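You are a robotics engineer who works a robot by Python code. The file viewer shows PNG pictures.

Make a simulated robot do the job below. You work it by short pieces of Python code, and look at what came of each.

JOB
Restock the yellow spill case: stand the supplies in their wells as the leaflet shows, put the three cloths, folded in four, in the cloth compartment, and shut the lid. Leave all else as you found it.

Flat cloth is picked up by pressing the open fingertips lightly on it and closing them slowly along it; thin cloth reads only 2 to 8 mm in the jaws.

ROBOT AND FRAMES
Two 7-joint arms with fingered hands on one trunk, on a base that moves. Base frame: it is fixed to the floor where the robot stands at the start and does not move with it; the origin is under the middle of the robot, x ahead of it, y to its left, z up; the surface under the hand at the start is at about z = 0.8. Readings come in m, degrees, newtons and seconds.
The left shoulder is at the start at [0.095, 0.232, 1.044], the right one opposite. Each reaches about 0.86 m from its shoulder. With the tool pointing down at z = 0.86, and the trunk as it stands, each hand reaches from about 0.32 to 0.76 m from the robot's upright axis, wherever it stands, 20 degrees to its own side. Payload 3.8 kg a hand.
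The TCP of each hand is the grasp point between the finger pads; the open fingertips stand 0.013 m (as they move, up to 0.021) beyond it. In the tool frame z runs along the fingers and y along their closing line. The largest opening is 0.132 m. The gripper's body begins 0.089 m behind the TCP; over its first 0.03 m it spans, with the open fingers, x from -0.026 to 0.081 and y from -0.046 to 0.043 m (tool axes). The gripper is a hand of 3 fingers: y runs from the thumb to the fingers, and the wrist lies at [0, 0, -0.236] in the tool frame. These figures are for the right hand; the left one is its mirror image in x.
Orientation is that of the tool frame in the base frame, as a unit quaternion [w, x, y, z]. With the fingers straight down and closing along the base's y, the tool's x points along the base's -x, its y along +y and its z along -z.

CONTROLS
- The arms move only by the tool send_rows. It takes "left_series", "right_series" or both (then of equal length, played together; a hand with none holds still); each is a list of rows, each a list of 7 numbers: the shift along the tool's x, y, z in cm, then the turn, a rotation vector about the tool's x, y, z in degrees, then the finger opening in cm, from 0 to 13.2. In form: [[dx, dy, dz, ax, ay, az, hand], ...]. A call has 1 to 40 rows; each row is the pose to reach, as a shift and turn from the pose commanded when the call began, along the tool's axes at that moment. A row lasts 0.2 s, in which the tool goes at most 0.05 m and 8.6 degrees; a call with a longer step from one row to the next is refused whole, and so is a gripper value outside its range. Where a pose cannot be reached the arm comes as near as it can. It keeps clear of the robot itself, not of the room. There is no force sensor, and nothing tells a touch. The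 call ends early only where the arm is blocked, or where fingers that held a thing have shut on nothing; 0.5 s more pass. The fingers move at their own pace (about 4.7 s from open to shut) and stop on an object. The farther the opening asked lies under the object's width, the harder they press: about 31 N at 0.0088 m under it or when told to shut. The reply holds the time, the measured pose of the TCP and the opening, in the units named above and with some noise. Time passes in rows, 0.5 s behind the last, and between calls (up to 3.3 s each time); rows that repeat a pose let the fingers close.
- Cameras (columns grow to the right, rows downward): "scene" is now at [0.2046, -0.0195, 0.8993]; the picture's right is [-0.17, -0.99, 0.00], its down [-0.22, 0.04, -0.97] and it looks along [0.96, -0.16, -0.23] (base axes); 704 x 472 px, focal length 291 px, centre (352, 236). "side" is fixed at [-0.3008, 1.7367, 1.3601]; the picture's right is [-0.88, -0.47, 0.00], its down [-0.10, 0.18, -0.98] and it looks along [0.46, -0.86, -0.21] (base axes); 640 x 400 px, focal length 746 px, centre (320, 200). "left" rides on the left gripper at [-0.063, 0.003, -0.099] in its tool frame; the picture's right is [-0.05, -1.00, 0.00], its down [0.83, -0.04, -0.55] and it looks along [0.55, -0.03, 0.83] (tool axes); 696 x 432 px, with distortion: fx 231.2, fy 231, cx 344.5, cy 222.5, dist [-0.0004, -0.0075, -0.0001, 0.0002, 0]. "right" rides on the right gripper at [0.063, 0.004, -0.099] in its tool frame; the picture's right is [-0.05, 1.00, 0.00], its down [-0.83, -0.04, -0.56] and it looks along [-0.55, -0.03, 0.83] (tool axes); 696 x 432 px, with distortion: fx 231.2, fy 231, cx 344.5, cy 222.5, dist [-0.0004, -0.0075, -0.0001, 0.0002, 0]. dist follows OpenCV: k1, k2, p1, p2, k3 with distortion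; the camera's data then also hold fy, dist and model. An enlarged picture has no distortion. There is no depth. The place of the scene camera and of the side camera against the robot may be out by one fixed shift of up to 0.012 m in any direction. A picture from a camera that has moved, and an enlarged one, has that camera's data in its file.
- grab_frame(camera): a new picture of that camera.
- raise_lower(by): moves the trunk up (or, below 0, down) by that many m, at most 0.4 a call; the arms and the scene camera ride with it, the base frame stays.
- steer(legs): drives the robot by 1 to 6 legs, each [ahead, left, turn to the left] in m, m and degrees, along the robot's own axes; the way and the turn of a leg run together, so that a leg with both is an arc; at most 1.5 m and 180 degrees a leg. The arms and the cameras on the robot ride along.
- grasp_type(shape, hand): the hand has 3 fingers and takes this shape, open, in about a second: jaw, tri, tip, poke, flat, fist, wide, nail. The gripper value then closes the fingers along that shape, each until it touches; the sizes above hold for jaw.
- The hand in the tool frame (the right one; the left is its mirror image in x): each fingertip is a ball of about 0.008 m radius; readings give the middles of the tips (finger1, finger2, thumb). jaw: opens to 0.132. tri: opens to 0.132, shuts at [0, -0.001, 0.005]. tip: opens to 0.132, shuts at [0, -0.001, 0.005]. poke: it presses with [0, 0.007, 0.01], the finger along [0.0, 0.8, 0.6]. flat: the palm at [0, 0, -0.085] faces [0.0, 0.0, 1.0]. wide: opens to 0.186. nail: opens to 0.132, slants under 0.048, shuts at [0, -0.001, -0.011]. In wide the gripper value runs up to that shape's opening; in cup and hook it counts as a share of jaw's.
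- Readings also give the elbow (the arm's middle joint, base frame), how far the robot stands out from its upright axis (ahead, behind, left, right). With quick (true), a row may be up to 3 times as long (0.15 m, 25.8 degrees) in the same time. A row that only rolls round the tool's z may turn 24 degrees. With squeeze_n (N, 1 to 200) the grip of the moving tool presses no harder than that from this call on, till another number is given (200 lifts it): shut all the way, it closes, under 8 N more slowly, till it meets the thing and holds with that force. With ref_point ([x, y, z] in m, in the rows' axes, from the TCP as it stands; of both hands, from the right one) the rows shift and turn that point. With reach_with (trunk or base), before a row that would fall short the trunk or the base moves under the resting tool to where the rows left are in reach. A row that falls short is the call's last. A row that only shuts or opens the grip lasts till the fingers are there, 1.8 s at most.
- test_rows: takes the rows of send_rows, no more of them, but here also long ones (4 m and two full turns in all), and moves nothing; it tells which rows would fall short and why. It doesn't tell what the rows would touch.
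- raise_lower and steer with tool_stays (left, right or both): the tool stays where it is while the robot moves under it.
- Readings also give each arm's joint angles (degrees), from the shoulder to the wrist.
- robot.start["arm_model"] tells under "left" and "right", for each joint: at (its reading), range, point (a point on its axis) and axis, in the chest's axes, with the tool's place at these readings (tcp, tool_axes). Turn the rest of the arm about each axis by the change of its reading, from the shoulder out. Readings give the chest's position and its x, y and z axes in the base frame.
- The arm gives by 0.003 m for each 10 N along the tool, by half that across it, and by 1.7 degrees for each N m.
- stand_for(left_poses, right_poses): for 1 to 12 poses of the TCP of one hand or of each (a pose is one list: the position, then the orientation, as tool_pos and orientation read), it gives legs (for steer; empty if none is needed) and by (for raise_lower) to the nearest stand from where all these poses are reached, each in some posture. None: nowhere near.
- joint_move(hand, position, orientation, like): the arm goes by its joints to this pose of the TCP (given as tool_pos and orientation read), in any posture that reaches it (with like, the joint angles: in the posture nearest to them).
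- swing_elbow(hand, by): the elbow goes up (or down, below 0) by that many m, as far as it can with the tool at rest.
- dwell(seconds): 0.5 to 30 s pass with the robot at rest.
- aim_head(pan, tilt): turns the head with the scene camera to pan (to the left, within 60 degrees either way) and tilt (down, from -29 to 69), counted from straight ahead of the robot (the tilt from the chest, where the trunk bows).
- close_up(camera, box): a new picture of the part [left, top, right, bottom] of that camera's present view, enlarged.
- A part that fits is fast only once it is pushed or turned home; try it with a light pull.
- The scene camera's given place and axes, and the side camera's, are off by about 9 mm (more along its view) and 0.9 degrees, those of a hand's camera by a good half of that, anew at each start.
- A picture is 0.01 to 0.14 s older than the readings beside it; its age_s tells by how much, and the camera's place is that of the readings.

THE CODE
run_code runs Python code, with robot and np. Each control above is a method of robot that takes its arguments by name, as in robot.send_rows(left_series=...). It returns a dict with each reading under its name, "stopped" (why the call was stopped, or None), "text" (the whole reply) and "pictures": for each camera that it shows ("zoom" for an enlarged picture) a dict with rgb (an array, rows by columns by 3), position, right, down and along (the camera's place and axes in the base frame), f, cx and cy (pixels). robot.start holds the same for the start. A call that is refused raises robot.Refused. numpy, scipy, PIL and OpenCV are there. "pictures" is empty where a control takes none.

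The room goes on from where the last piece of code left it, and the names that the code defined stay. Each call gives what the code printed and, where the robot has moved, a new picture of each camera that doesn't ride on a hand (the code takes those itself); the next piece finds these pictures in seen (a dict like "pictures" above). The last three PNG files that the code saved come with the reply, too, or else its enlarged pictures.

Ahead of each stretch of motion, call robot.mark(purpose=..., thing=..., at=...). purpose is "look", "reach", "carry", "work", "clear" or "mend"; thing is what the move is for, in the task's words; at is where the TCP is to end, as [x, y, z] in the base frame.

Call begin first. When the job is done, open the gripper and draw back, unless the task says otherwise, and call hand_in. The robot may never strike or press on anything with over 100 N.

Request:
begin()

```text
The code runs in /workdir/runs/start0.
clock: 0.0
left_tool_pos: [0.4735, 0.1187, 1.0366]
left_orientation: [0.004, -0.003, 1.0, -0.003]
left_opening: 0.1319
left_shape: jaw
left_fingertips: [[-0.0113, 0.074, 0.0054], [0.0127, 0.0744, 0.0055], [-0.001, -0.0745, 0.0047]]
left_joint angles: [151.8, 64.5, -88.3, 97.1, -57.6, 97.6, -24.1]
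left_elbow: [0.3281, 0.376, 1.2152]
right_tool_pos: [0.5117, -0.3302, 1.0098]
right_orientation: [0.0, 0.001, 1.0, -0.002]
right_opening: 0.1319
right_shape: jaw
right_fingertips: [[0.0119, 0.0737, 0.0052], [-0.0119, 0.0742, 0.0046], [0.0005, -0.0748, 0.005]]
right_joint angles: [151.9, 86.8, -101.3, 92.1, 114.7, -100.4, -54.7]
right_elbow: [0.2591, -0.4752, 1.18]
trunk travel left (down, up): [-0.327, 0.154]
robot x, y, heading: [-0.003, 0.0004, 0.1]
stands out: [0.56, 0.28, 0.44, 0.55]
chest position: [0.0508, -0.0001, 1.0272]
chest axes: [[0.8592, 0.0, -0.5116], [0.0, 1.0, 0.0], [0.5116, 0.0, 0.8592]]
head pan, tilt: [-9.6, 13.1]
at 0 s; pictures: scene, side
```

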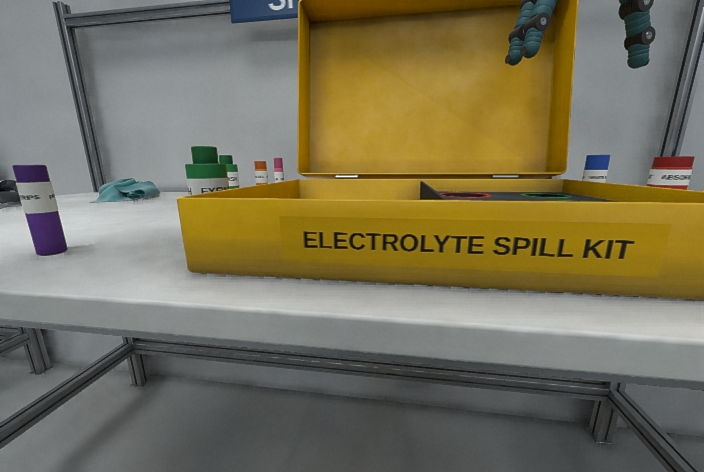

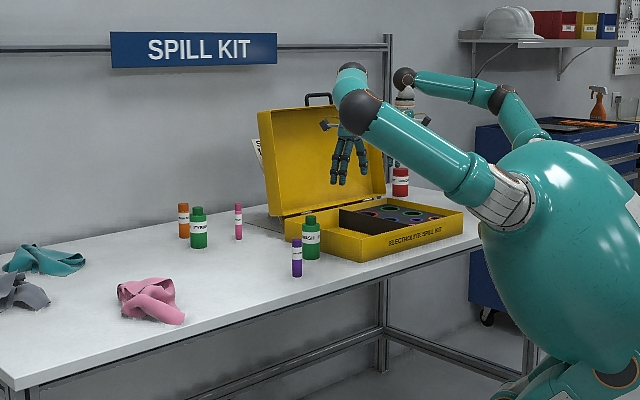

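```python
from PIL import Image
import json
def save(p,name,scale=1):
    im=Image.fromarray(np.asarray(p['rgb']).astype(np.uint8))
    if scale!=1: im=im.resize((int(im.width*scale),int(im.height*scale)),Image.LANCZOS)
    im.save(name)
print(robot.start.keys())
print(robot.start['arm_model'])
L0=robot.grab_frame(camera='left'); R0=robot.grab_frame(camera='right')
print(L0['text'])
for k,v in L0['pictures']['left'].items():
    if k!='rgb': print(k,v)
save(L0['pictures']['left'],'l0.png',2); save(R0['pictures']['right'],'r0.png',2)
z=robot.close_up(camera='side',box=[160,80,480,280]); save(z['pictures']['zoom'],'z.png')
print({k:v for k,v in z['pictures']['zoom'].items() if k!='rgb'}, z['pictures']['zoom']['rgb'].shape)
```

```text
dict_keys(['stopped', 'text', 'clock', 'left_tool_pos', 'left_orientation', 'left_opening', 'left_shape', 'left_fingertips', 'left_joint angles', 'left_elbow', 'right_tool_pos', 'right_orientation', 'right_opening', 'right_shape', 'right_fingertips', 'right_joint angles', 'right_elbow', 'trunk travel left (down, up)', 'robot x, y, heading', 'stands out', 'chest position', 'chest axes', 'head pan, tilt', 'pictures', 'arm_model'])
{'left': {'at': [151.76, 64.49, -88.3, 97.13, -57.59, 97.65, -24.11], 'range': [[-66.0, 170.0], [-23.0, 147.0], [-147.0, 147.0], [2.0, 144.0], [-164.0, 164.0], [-115.0, 115.0], [-172.0, 172.0]], 'point': [[0.02, 0.1739, 0.0], [0.0297, 0.2316, 0.0367], [0.0607, 0.2824, 0.1129], [0.1426, 0.3761, 0.3034], [0.1798, 0.3026, 0.3596], [0.2363, 0.1201, 0.4264], [0.2648, 0.1198, 0.3794]], 'axis': [[0.0, -0.9553, -0.2955], [-0.881, -0.1398, 0.452], [-0.3208, -0.5256, -0.7879], [0.8909, 0.1149, -0.4394], [-0.2792, 0.9017, -0.3303], [0.78, 0.4136, 0.4697], [-0.5179, 0.0054, 0.8554]], 'slides': [False, False, False, False, False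, False, False], 'tcp': [0.3587, 0.1188, 0.2243], 'tool_axes': [[-0.8554, -0.0056, -0.5179], [-0.002, 1.0, -0.0075], [0.5179, -0.0054, -0.8554]]}, 'right': {'at': [151.91, 86.82, -101.27, 92.07, 114.66, -100.43, -54.74], 'range': [[-66.0, 170.0], [-23.0, 147.0], [-147.0, 147.0], [2.0, 144.0], [-164.0, 164.0], [-115.0, 115.0], [-172.0, 172.0]], 'point': [[0.02, -0.1739, 0.0], [0.0296, -0.2316, 0.0367], [0.0455, -0.3094, 0.0919], [0.1004, -0.4751, 0.2379], [0.1629, -0.4443, 0.3092], [0.2841, -0.3295, 0.4236], [0.3122, -0.3297, 0.3763]], 'axis': [[0.0, -0.9553, 0.2955], [0.8822, -0.1391, -0.4498], [0.1639, -0.8048, 0.5704], [-0.7789, 0.2492, 0.5754], [0.599, 0.5674, 0.565], [0.4938, -0.8172, 0.2972], [0.5115, -0.0034, -0.8593]], 'slides': [False, False, False, False, False, False, False], 'tcp': [0.405, -0.3303, 0.2205], 'tool_axes': [[-0.8593, 0.0013, -0.5115], [0.0028, 1.0, -0.0023], [0.5115, -0.0034, -0.8593]]}}
taken
position [0.5356 0.1225 1.136 ]
right [ 0.0589 -0.9983  0.0048]
down [-0.8348 -0.0466  0.5486]
along [-0.5474 -0.0364 -0.8361]
f 231.2
cx 344.5
cy 222.5
fy 231.0
dist [-0.0004 -0.0075 -0.0001  0.0002  0.    ]
model radial
age_s 0.043
{'position': array([-0.3008,  1.7367,  1.3601]), 'right': array([-0.8828, -0.4697,  0.    ]), 'down': array([-0.0979,  0.1841, -0.978 ]), 'along': array([ 0.4593, -0.8634, -0.2085]), 'f': 1492.8, 'cx': 320.0, 'cy': 240.0, 'age_s': 0.034} (400, 640, 3)
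at 0 s; pictures: l0.png, r0.png, z.png
```

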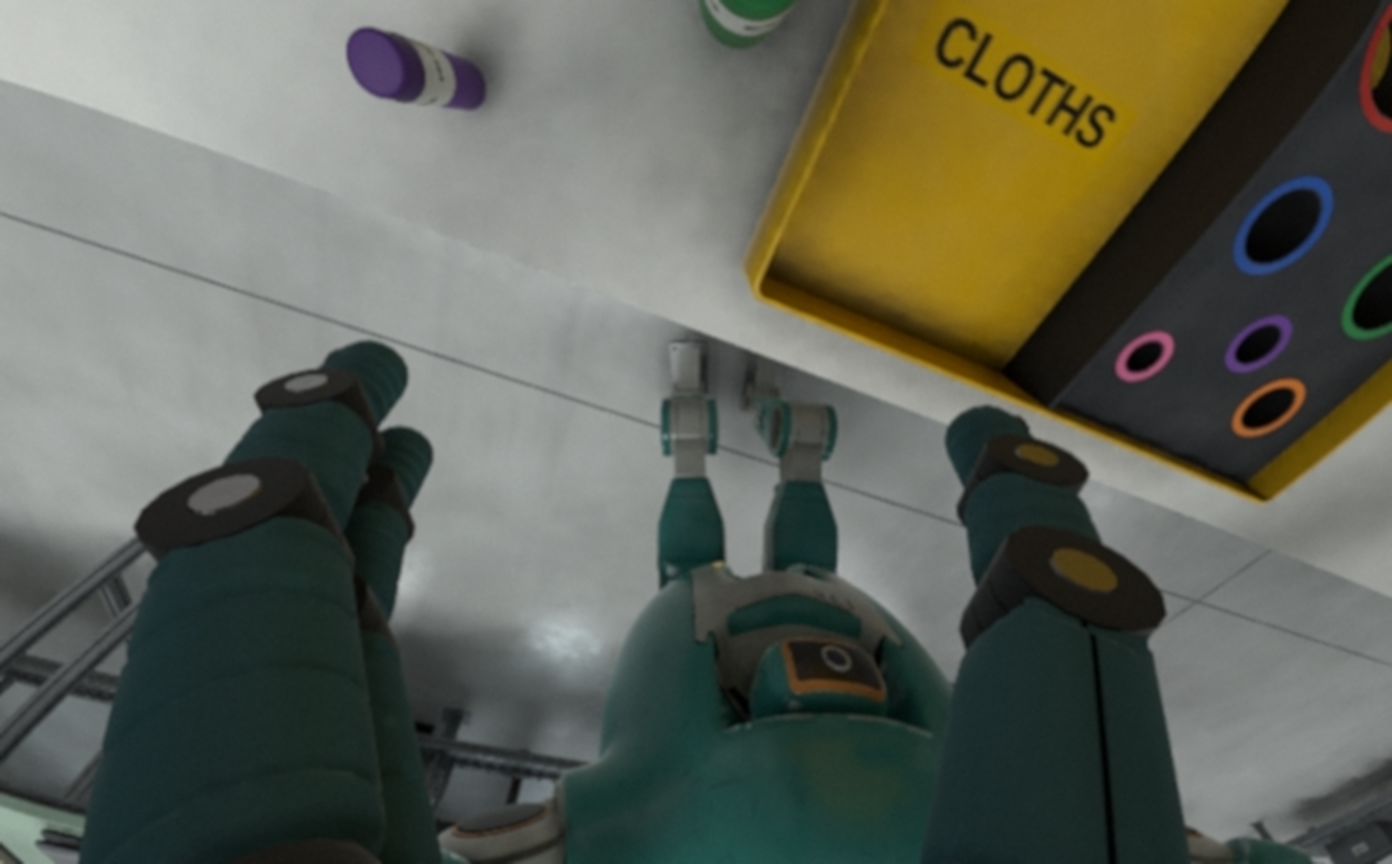

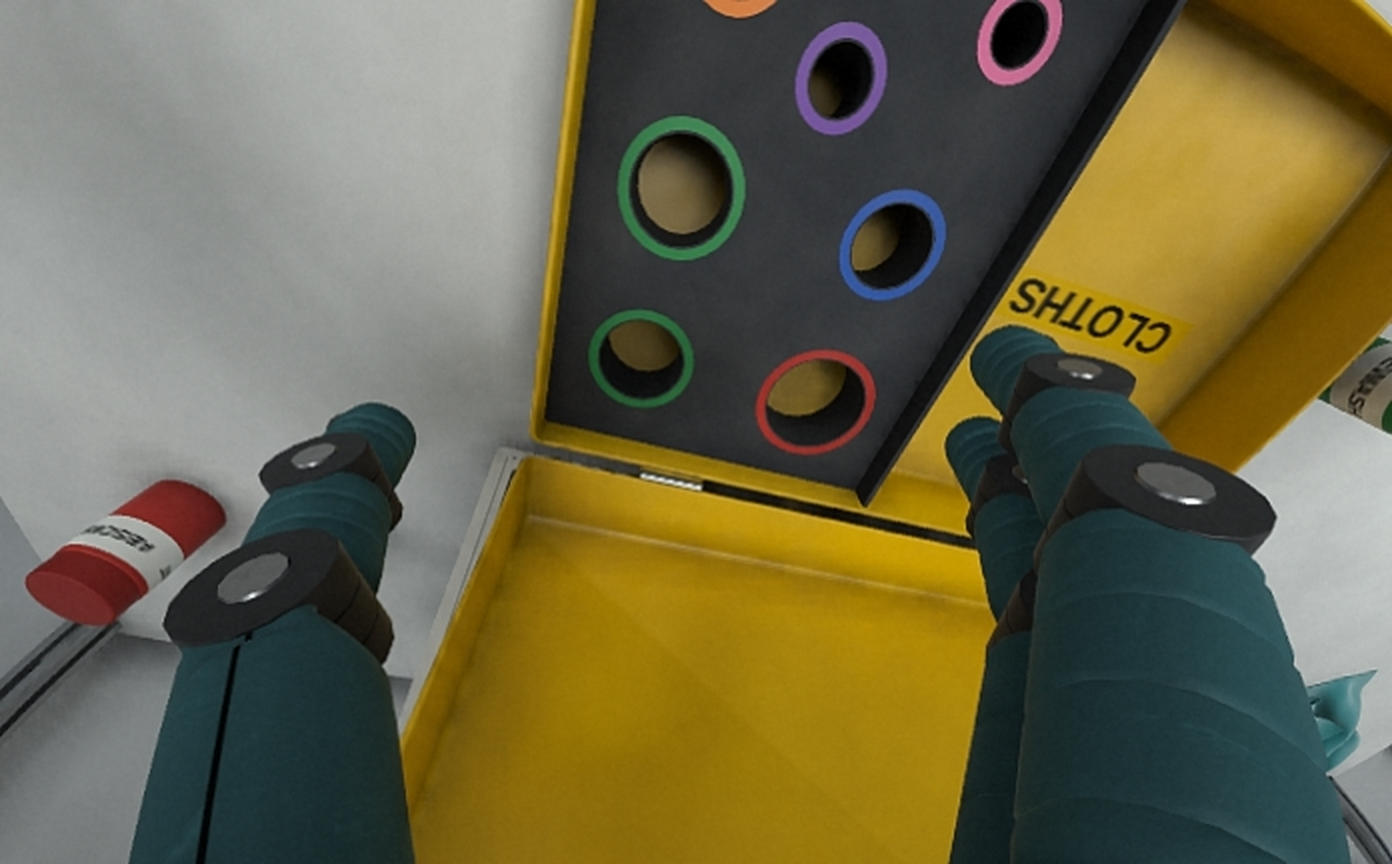

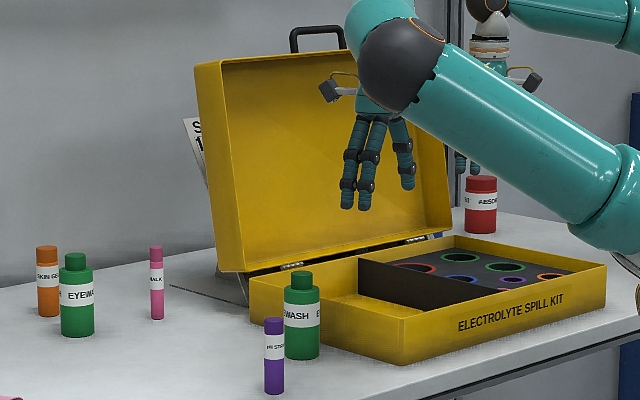

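```python
def zoom(cam,box,name,scale=2):
    z=robot.close_up(camera=cam,box=box)['pictures']['zoom']; save(z,name,scale); return z
z1=zoom('side',[220,120,330,250],'z1.png'); z2=zoom('side',[0,220,200,345],'z2.png'); z3=zoom('side',[330,140,490,270],'z3.png')
```

```text
at 0 s; pictures: z1.png, z2.png, z3.png
```

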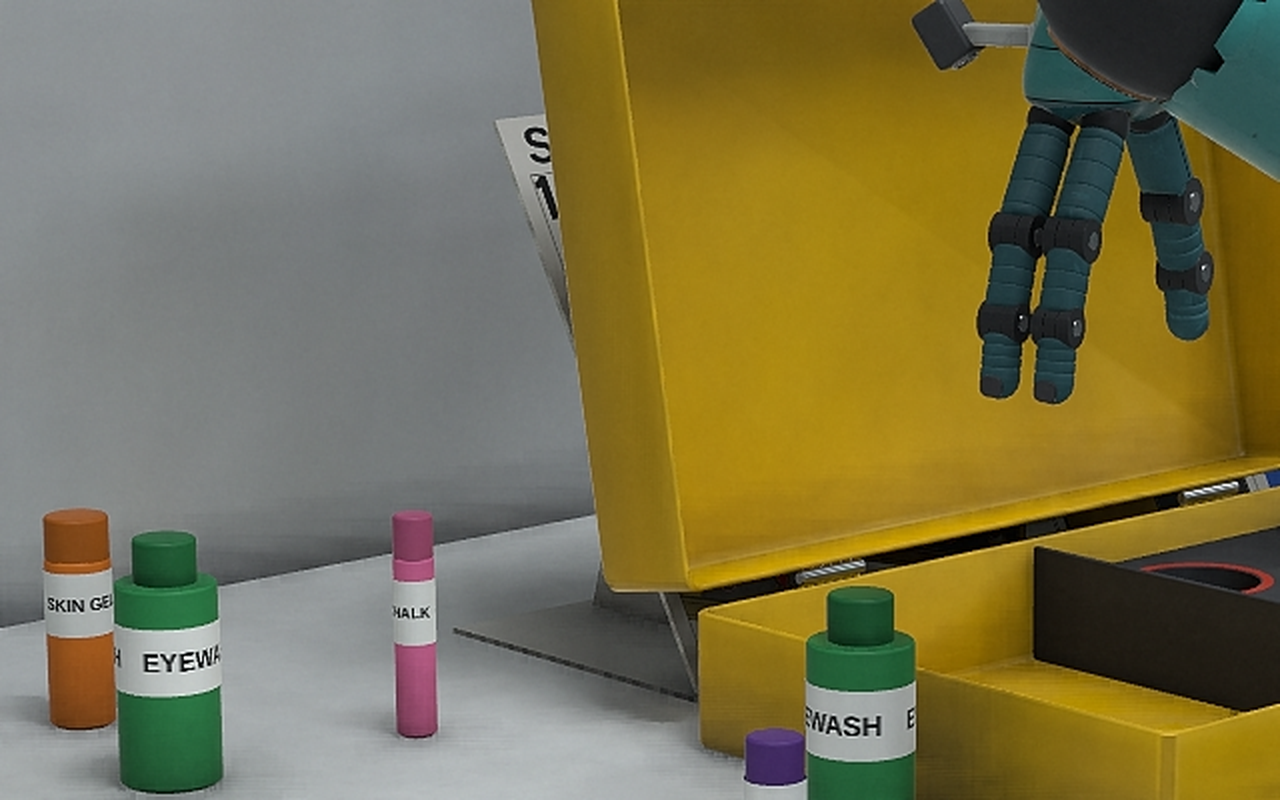

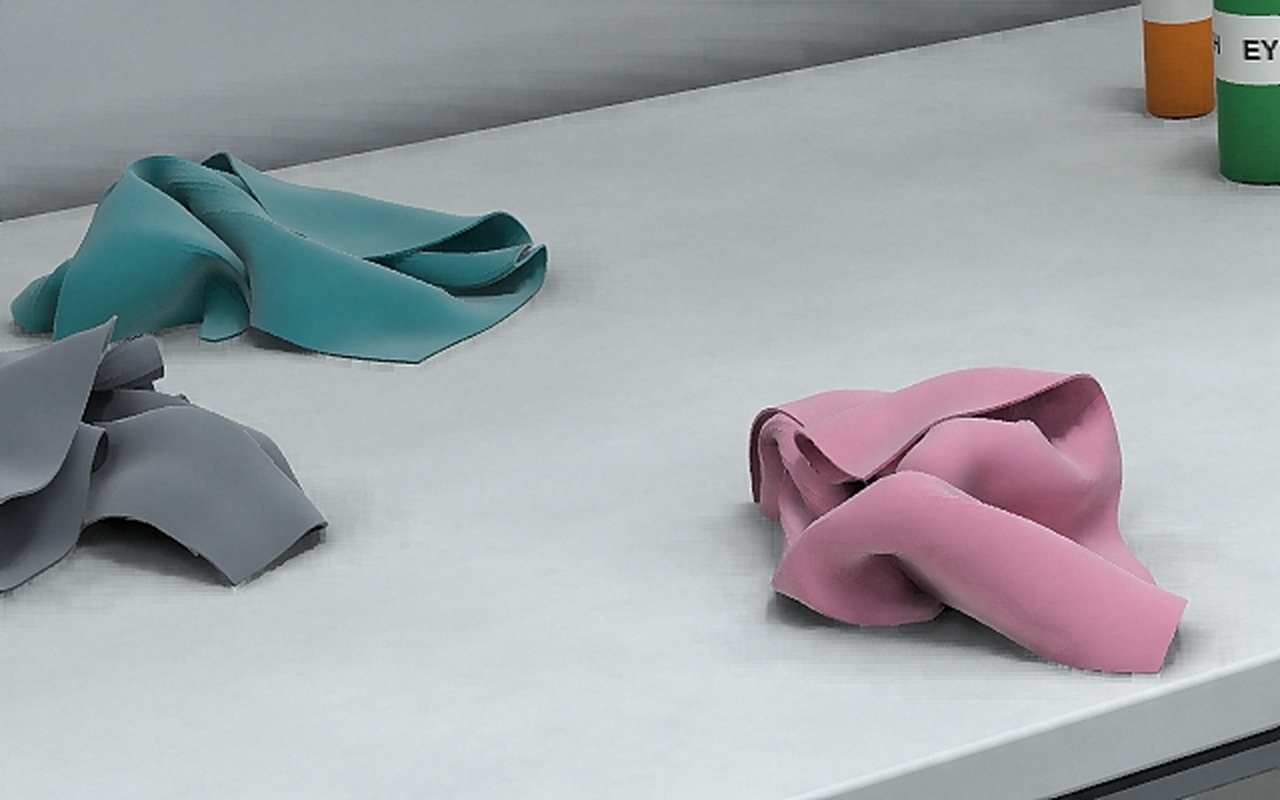

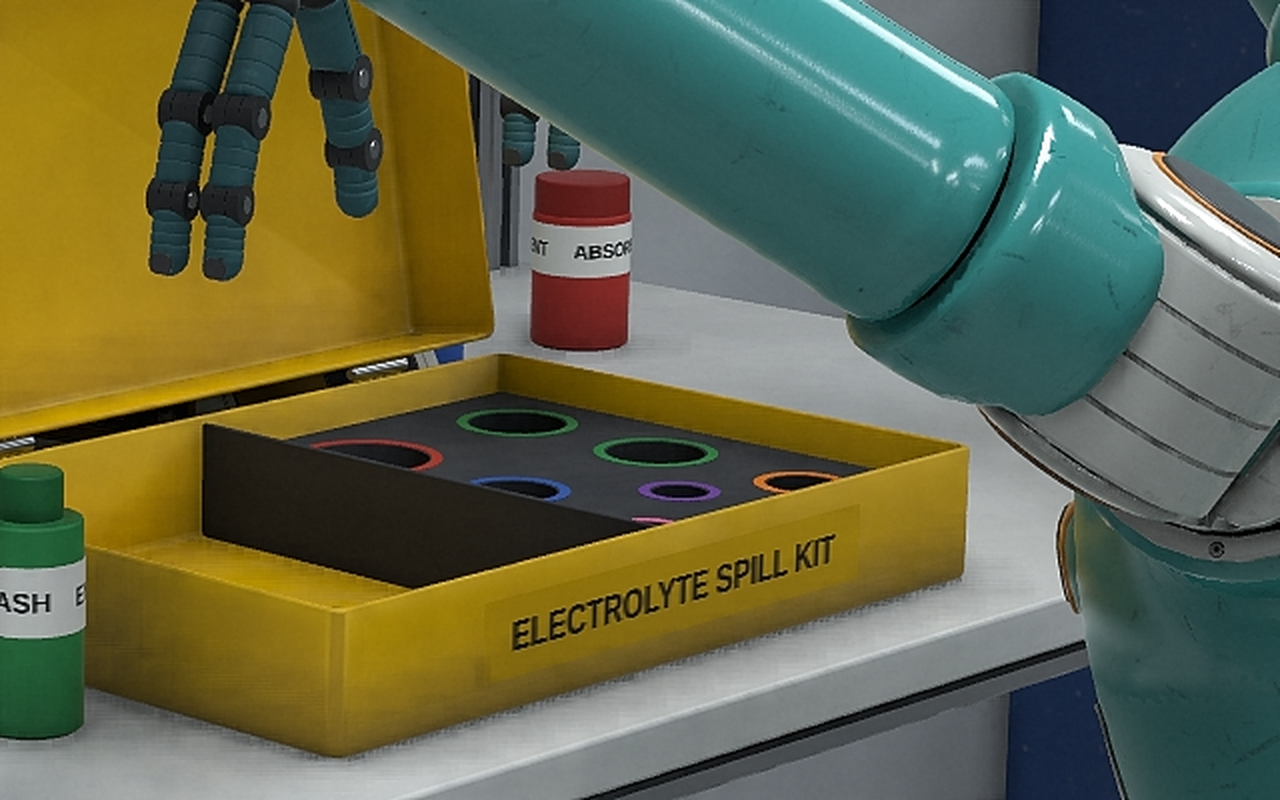

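```python
import cv2
from scipy.spatial.transform import Rotation as Rot
np.set_printoptions(precision=4,suppress=True,linewidth=160)
def camR(p): return np.array([p['right'],p['down'],p['along']],float)
def ray(p,u,v):
    f=p['f']; fy=p.get('fy',f)
    if 'dist' in p and p['dist'] is not None:
        K=np.array([[f,0,p['cx']],[0,fy,p['cy']],[0,0,1.]])
        x,y=cv2.undistortPoints(np.array([[[u,v]]],float),K,np.array(p['dist'],float))[0,0]
    else: x,y=(u-p['cx'])/f,(v-p['cy'])/fy
    d=np.array([x,y,1.])@camR(p); return np.array(p['position'],float),d/np.linalg.norm(d)
def onz(p,u,v,z=0.8):
    o,d=ray(p,u,v); return o+d*(z-o[2])/d[2]
def proj(p,X):
    X=np.atleast_2d(X).astype(float); c=(X-np.array(p['position']))@camR(p).T
    x,y=c[:,0]/c[:,2],c[:,1]/c[:,2]
    if 'dist' in p and p['dist'] is not None:
        k1,k2,p1,p2,k3=p['dist']; r2=x*x+y*y; s=1+k1*r2+k2*r2**2+k3*r2**3
        x,y=x*s+2*p1*x*y+p2*(r2+2*x*x),y*s+p1*(r2+2*y*y)+2*p2*x*y
    return np.stack([x*p['f']+p['cx'],y*p.get('fy',p['f'])+p['cy']],1)
def tri(*obs):
    A=np.zeros((3,3));b=np.zeros(3);rs=[]
    for p,u,v in obs:
        o,d=ray(p,u,v);M=np.eye(3)-np.outer(d,d);A+=M;b+=M@o;rs.append((o,M))
    X=np.linalg.solve(A,b); return X,[round(float(np.linalg.norm(M@(X-o))),4) for o,M in rs]
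S0=robot.start['pictures']['scene']; D0=robot.start['pictures']['side']; l0=L0['pictures']['left']; r0=R0['pictures']['right']
print('purple base',tri((S0,51,252),(D0,297,275),(l0,234,42)))
print('purple top',tri((S0,30,166),(D0,297,240),(l0,187,31)))
print('case FL top',tri((S0,178,199),(z3,338/2,605/2),(l0,752/2,280/2)))
print('case FR top',tri((z3,965/2,445/2),(l0,1268/2,496/2)))
print('case BR top',tri((z3,500/2,355/2),(r0,535/2,438/2),(S0,566,180)))
print('red top',tri((z3,582/2,178/2),(r0,72/2,595/2),(S0,674,157)))
print('green1 top',tri((z1,860/2,596/2),(S0,204,147)))
print('green2 top',tri((z1,164/2,538/2),(S0,226,155)))
print('orange top',tri((z1,76/2,515/2),(S0,260,161)))
print('pink top',tri((z1,412/2,515/2),(S0,278,158)))
for n,uv in dict(tFL=(16,381),tf=(300,288),tb=(0,254),tb2=(260,208),pink=(150,305),teal=(45,265),gray=(20,298)).items(): print(n,onz(D0,*uv))
print(onz(l0,0,39),onz(l0,696,300), onz(S0,0,293),onz(S0,700,345))
```

```text
purple base (array([0.5547, 0.2474, 0.8106]), [0.0023, 0.0009, 0.0023])
purple top (array([0.5542, 0.2486, 0.8994]), [0.0022, 0.0025, 0.0018])
case FL top (array([0.4686, 0.0818, 0.8729]), [0.002, 0.0053, 0.0054])
case FR top (array([ 0.3335, -0.3462,  0.8654]), [0.0025, 0.0025])
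case BR top (array([ 0.6009, -0.4243,  0.8754]), [0.0063, 0.006, 0.0063])
red top (array([ 0.6835, -0.7458,  0.9157]), [0.0095, 0.0084, 0.0054])
green1 top (array([0.5977, 0.0976, 0.9209]), [0.0036, 0.0036])
green2 top (array([0.9191, 0.1484, 0.9234]), [0.0049, 0.0049])
orange top (array([1.0153, 0.0884, 0.9126]), [0.0051, 0.0051])
pink top (array([0.8675, 0.0312, 0.9162]), [0.0046, 0.0046])
tFL [0.6985 0.9481 0.8   ]
tf [0.5146 0.3026 0.8   ]
tb [1.3653 0.4356 0.8   ]
tb2 [ 1.0528 -0.37    0.8   ]
pink [0.7457 0.5544 0.8   ]
teal [1.1793 0.4506 0.8   ]
gray [1.0313 0.6554 0.8   ]
[0.5572 0.5393 0.8   ] [ 0.1379 -0.7583  0.8   ] [0.4699 0.2275 0.8   ] [ 0.3181 -0.2422  0.8   ]
at 0 s; pictures: none, as the robot has not moved
```

```python
a=zoom('scene',[520,100,704,220],'z1.png'); b=zoom('scene',[150,100,330,220],'z2.png'); c=zoom('right',[150,190,330,420],'z3.png')
```

```text
at 0 s; pictures: z1.png, z2.png, z3.png
```

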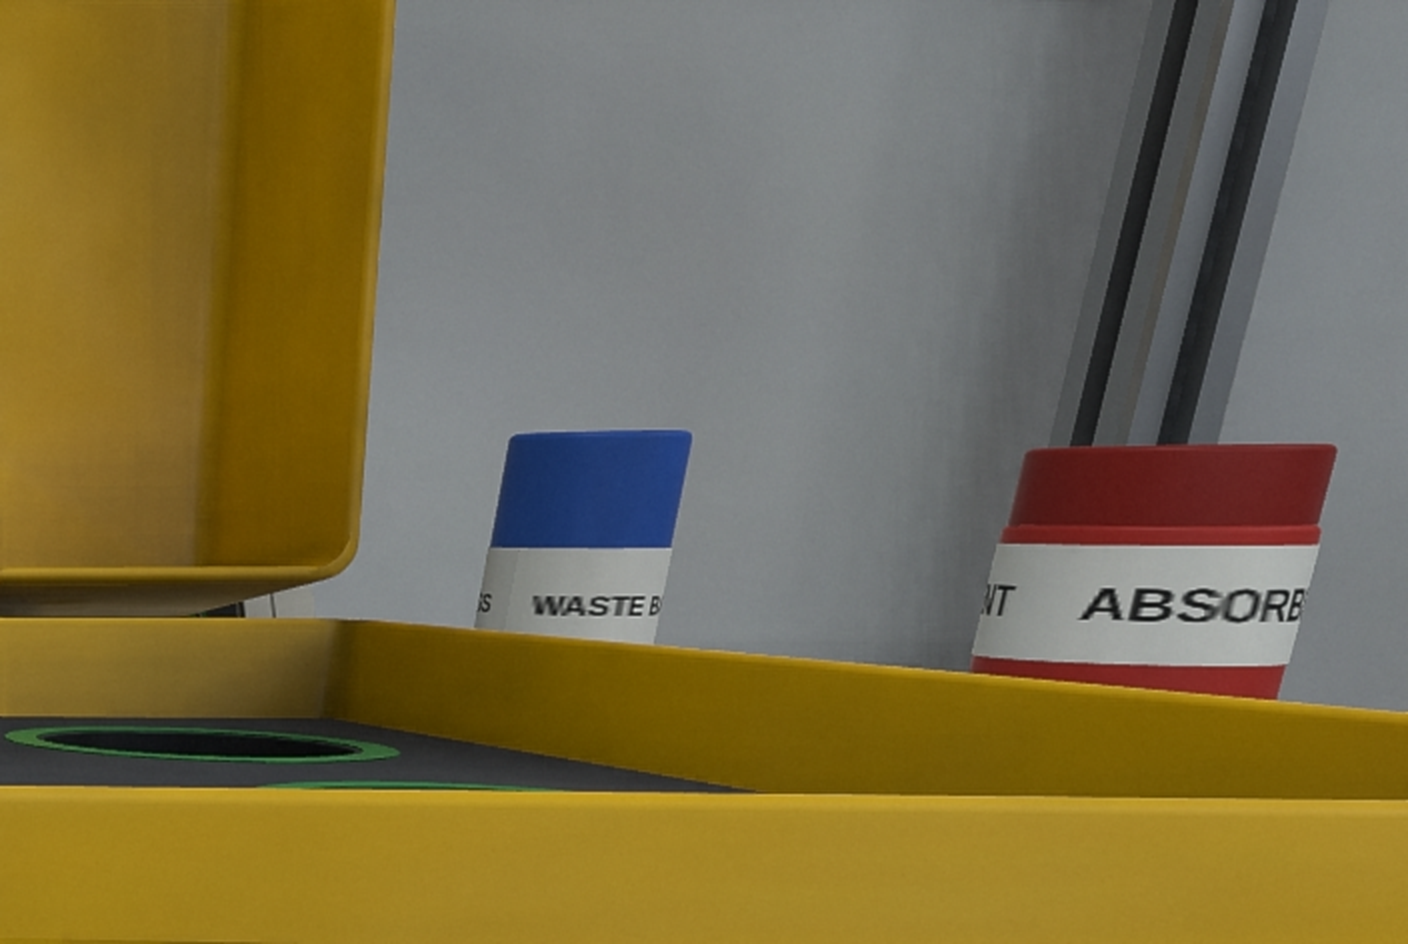

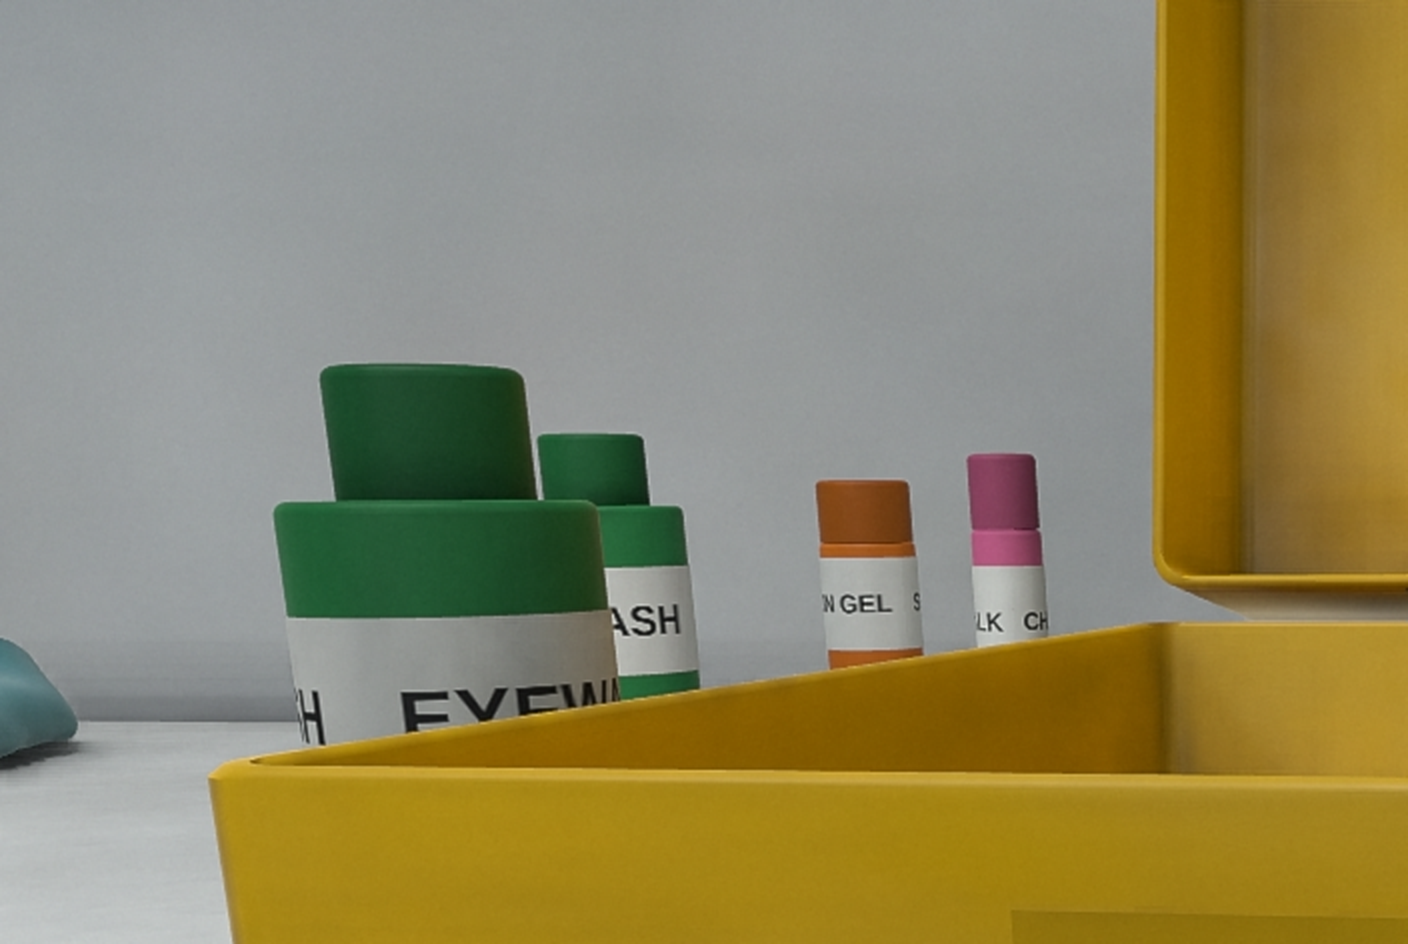

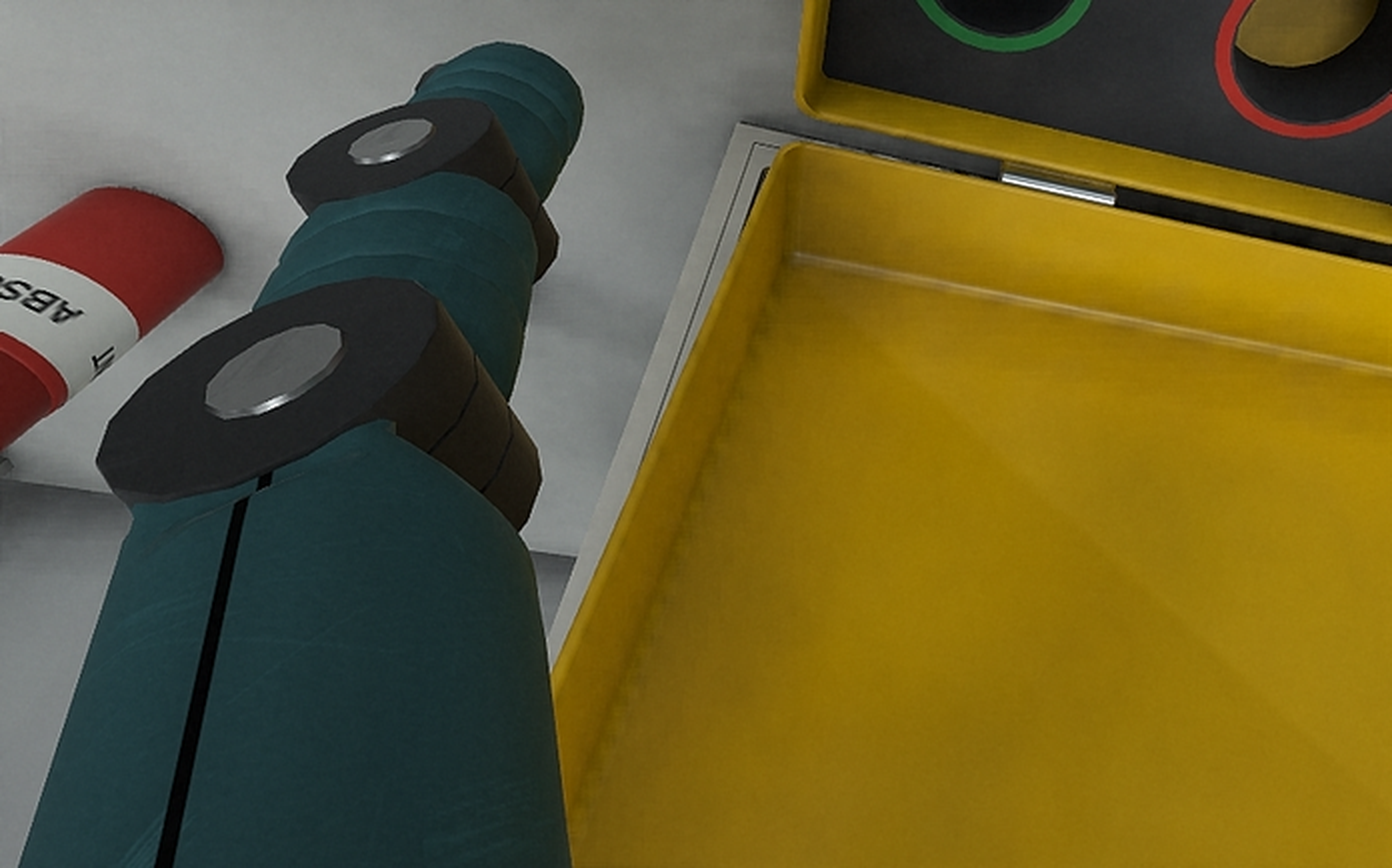

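```python
import time
def hires(cam,s=3,box=None):
    """mosaic of enlarged pictures, no distortion"""
    W,H={'scene':(704,472),'side':(640,400),'left':(696,432),'right':(696,432)}[cam]
    tw,th=W/s,H/s
    if box is None: box=[0,0,W,H]
    nx=int(np.ceil((box[2]-box[0])/tw-1e-6)); ny=int(np.ceil((box[3]-box[1])/th-1e-6))
    x0=min(box[0],W-nx*tw); y0=min(box[1],H-ny*th)
    tiles=[]
    for j in range(ny):
        for i in range(nx):
            tiles.append(robot.close_up(camera=cam,box=[x0+i*tw,y0+j*th,x0+(i+1)*tw,y0+(j+1)*th])['pictures']['zoom'])
    t0=tiles[0]; out=np.zeros((ny*H,nx*W,3),np.uint8)
    for t in tiles:
        k=t0['f']/t['f']; M=np.array([[k,0,t0['cx']-k*t['cx']],[0,k,t0['cy']-k*t['cy']]])
        m=cv2.warpAffine(np.ones(t['rgb'].shape[:2],np.uint8),M,(nx*W,ny*H),flags=cv2.INTER_NEAREST)
        w=cv2.warpAffine(np.asarray(t['rgb']),M,(nx*W,ny*H),flags=cv2.INTER_LINEAR,borderMode=cv2.BORDER_REPLICATE)
        out[m>0]=w[m>0]
    p={k:v for k,v in t0.items() if k!='rgb'}; p['rgb']=out
    for k in ('position','right','down','along'): p[k]=np.mean([t[k] for t in tiles],0)
    return p
t=time.time()
HS0=hires('scene',3); HD0=hires('side',3); HL0=hires('left',3); HR0=hires('right',3)
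print(time.time()-t)
for p in (HS0,HD0,HL0,HR0): print({k:v for k,v in p.items() if k!='rgb'},p['rgb'].shape)
save(HD0,'a.png'); save(HL0,'b.png'); save(HR0,'c.png')
```

```text
12.845711708068848
{'position': array([ 0.2046, -0.0195,  0.8993]), 'right': array([-0.166 , -0.9861,  0.    ]), 'down': array([-0.2241,  0.0377, -0.9738]), 'along': array([ 0.9603, -0.1617, -0.2272]), 'f': 871.8, 'cx': 1055.9, 'cy': 707.9, 'age_s': 0.043} (1416, 2112, 3)
{'position': array([-0.3008,  1.7367,  1.3601]), 'right': array([-0.8828, -0.4697,  0.    ]), 'down': array([-0.0979,  0.1841, -0.978 ]), 'along': array([ 0.4593, -0.8634, -0.2085]), 'f': 2239.6, 'cx': 960.2, 'cy': 600.1, 'age_s': 0.034} (1200, 1920, 3)
{'position': array([0.5356, 0.1225, 1.136 ]), 'right': array([ 0.0589, -0.9983,  0.0048]), 'down': array([-0.8348, -0.0466,  0.5486]), 'along': array([-0.5474, -0.0364, -0.8361]), 'f': 561.7, 'cx': 968.8, 'cy': 625.2, 'age_s': 0.043} (1296, 2088, 3)
{'position': array([ 0.4491, -0.3262,  1.1088]), 'right': array([ 0.0516,  0.9987, -0.0025]), 'down': array([ 0.8302, -0.0415,  0.5559]), 'along': array([ 0.5551, -0.0307, -0.8312]), 'f': 561.7, 'cx': 968.8, 'cy': 625.2, 'age_s': 0.03} (1296, 2088, 3)
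at 0 s; pictures: a.png
```

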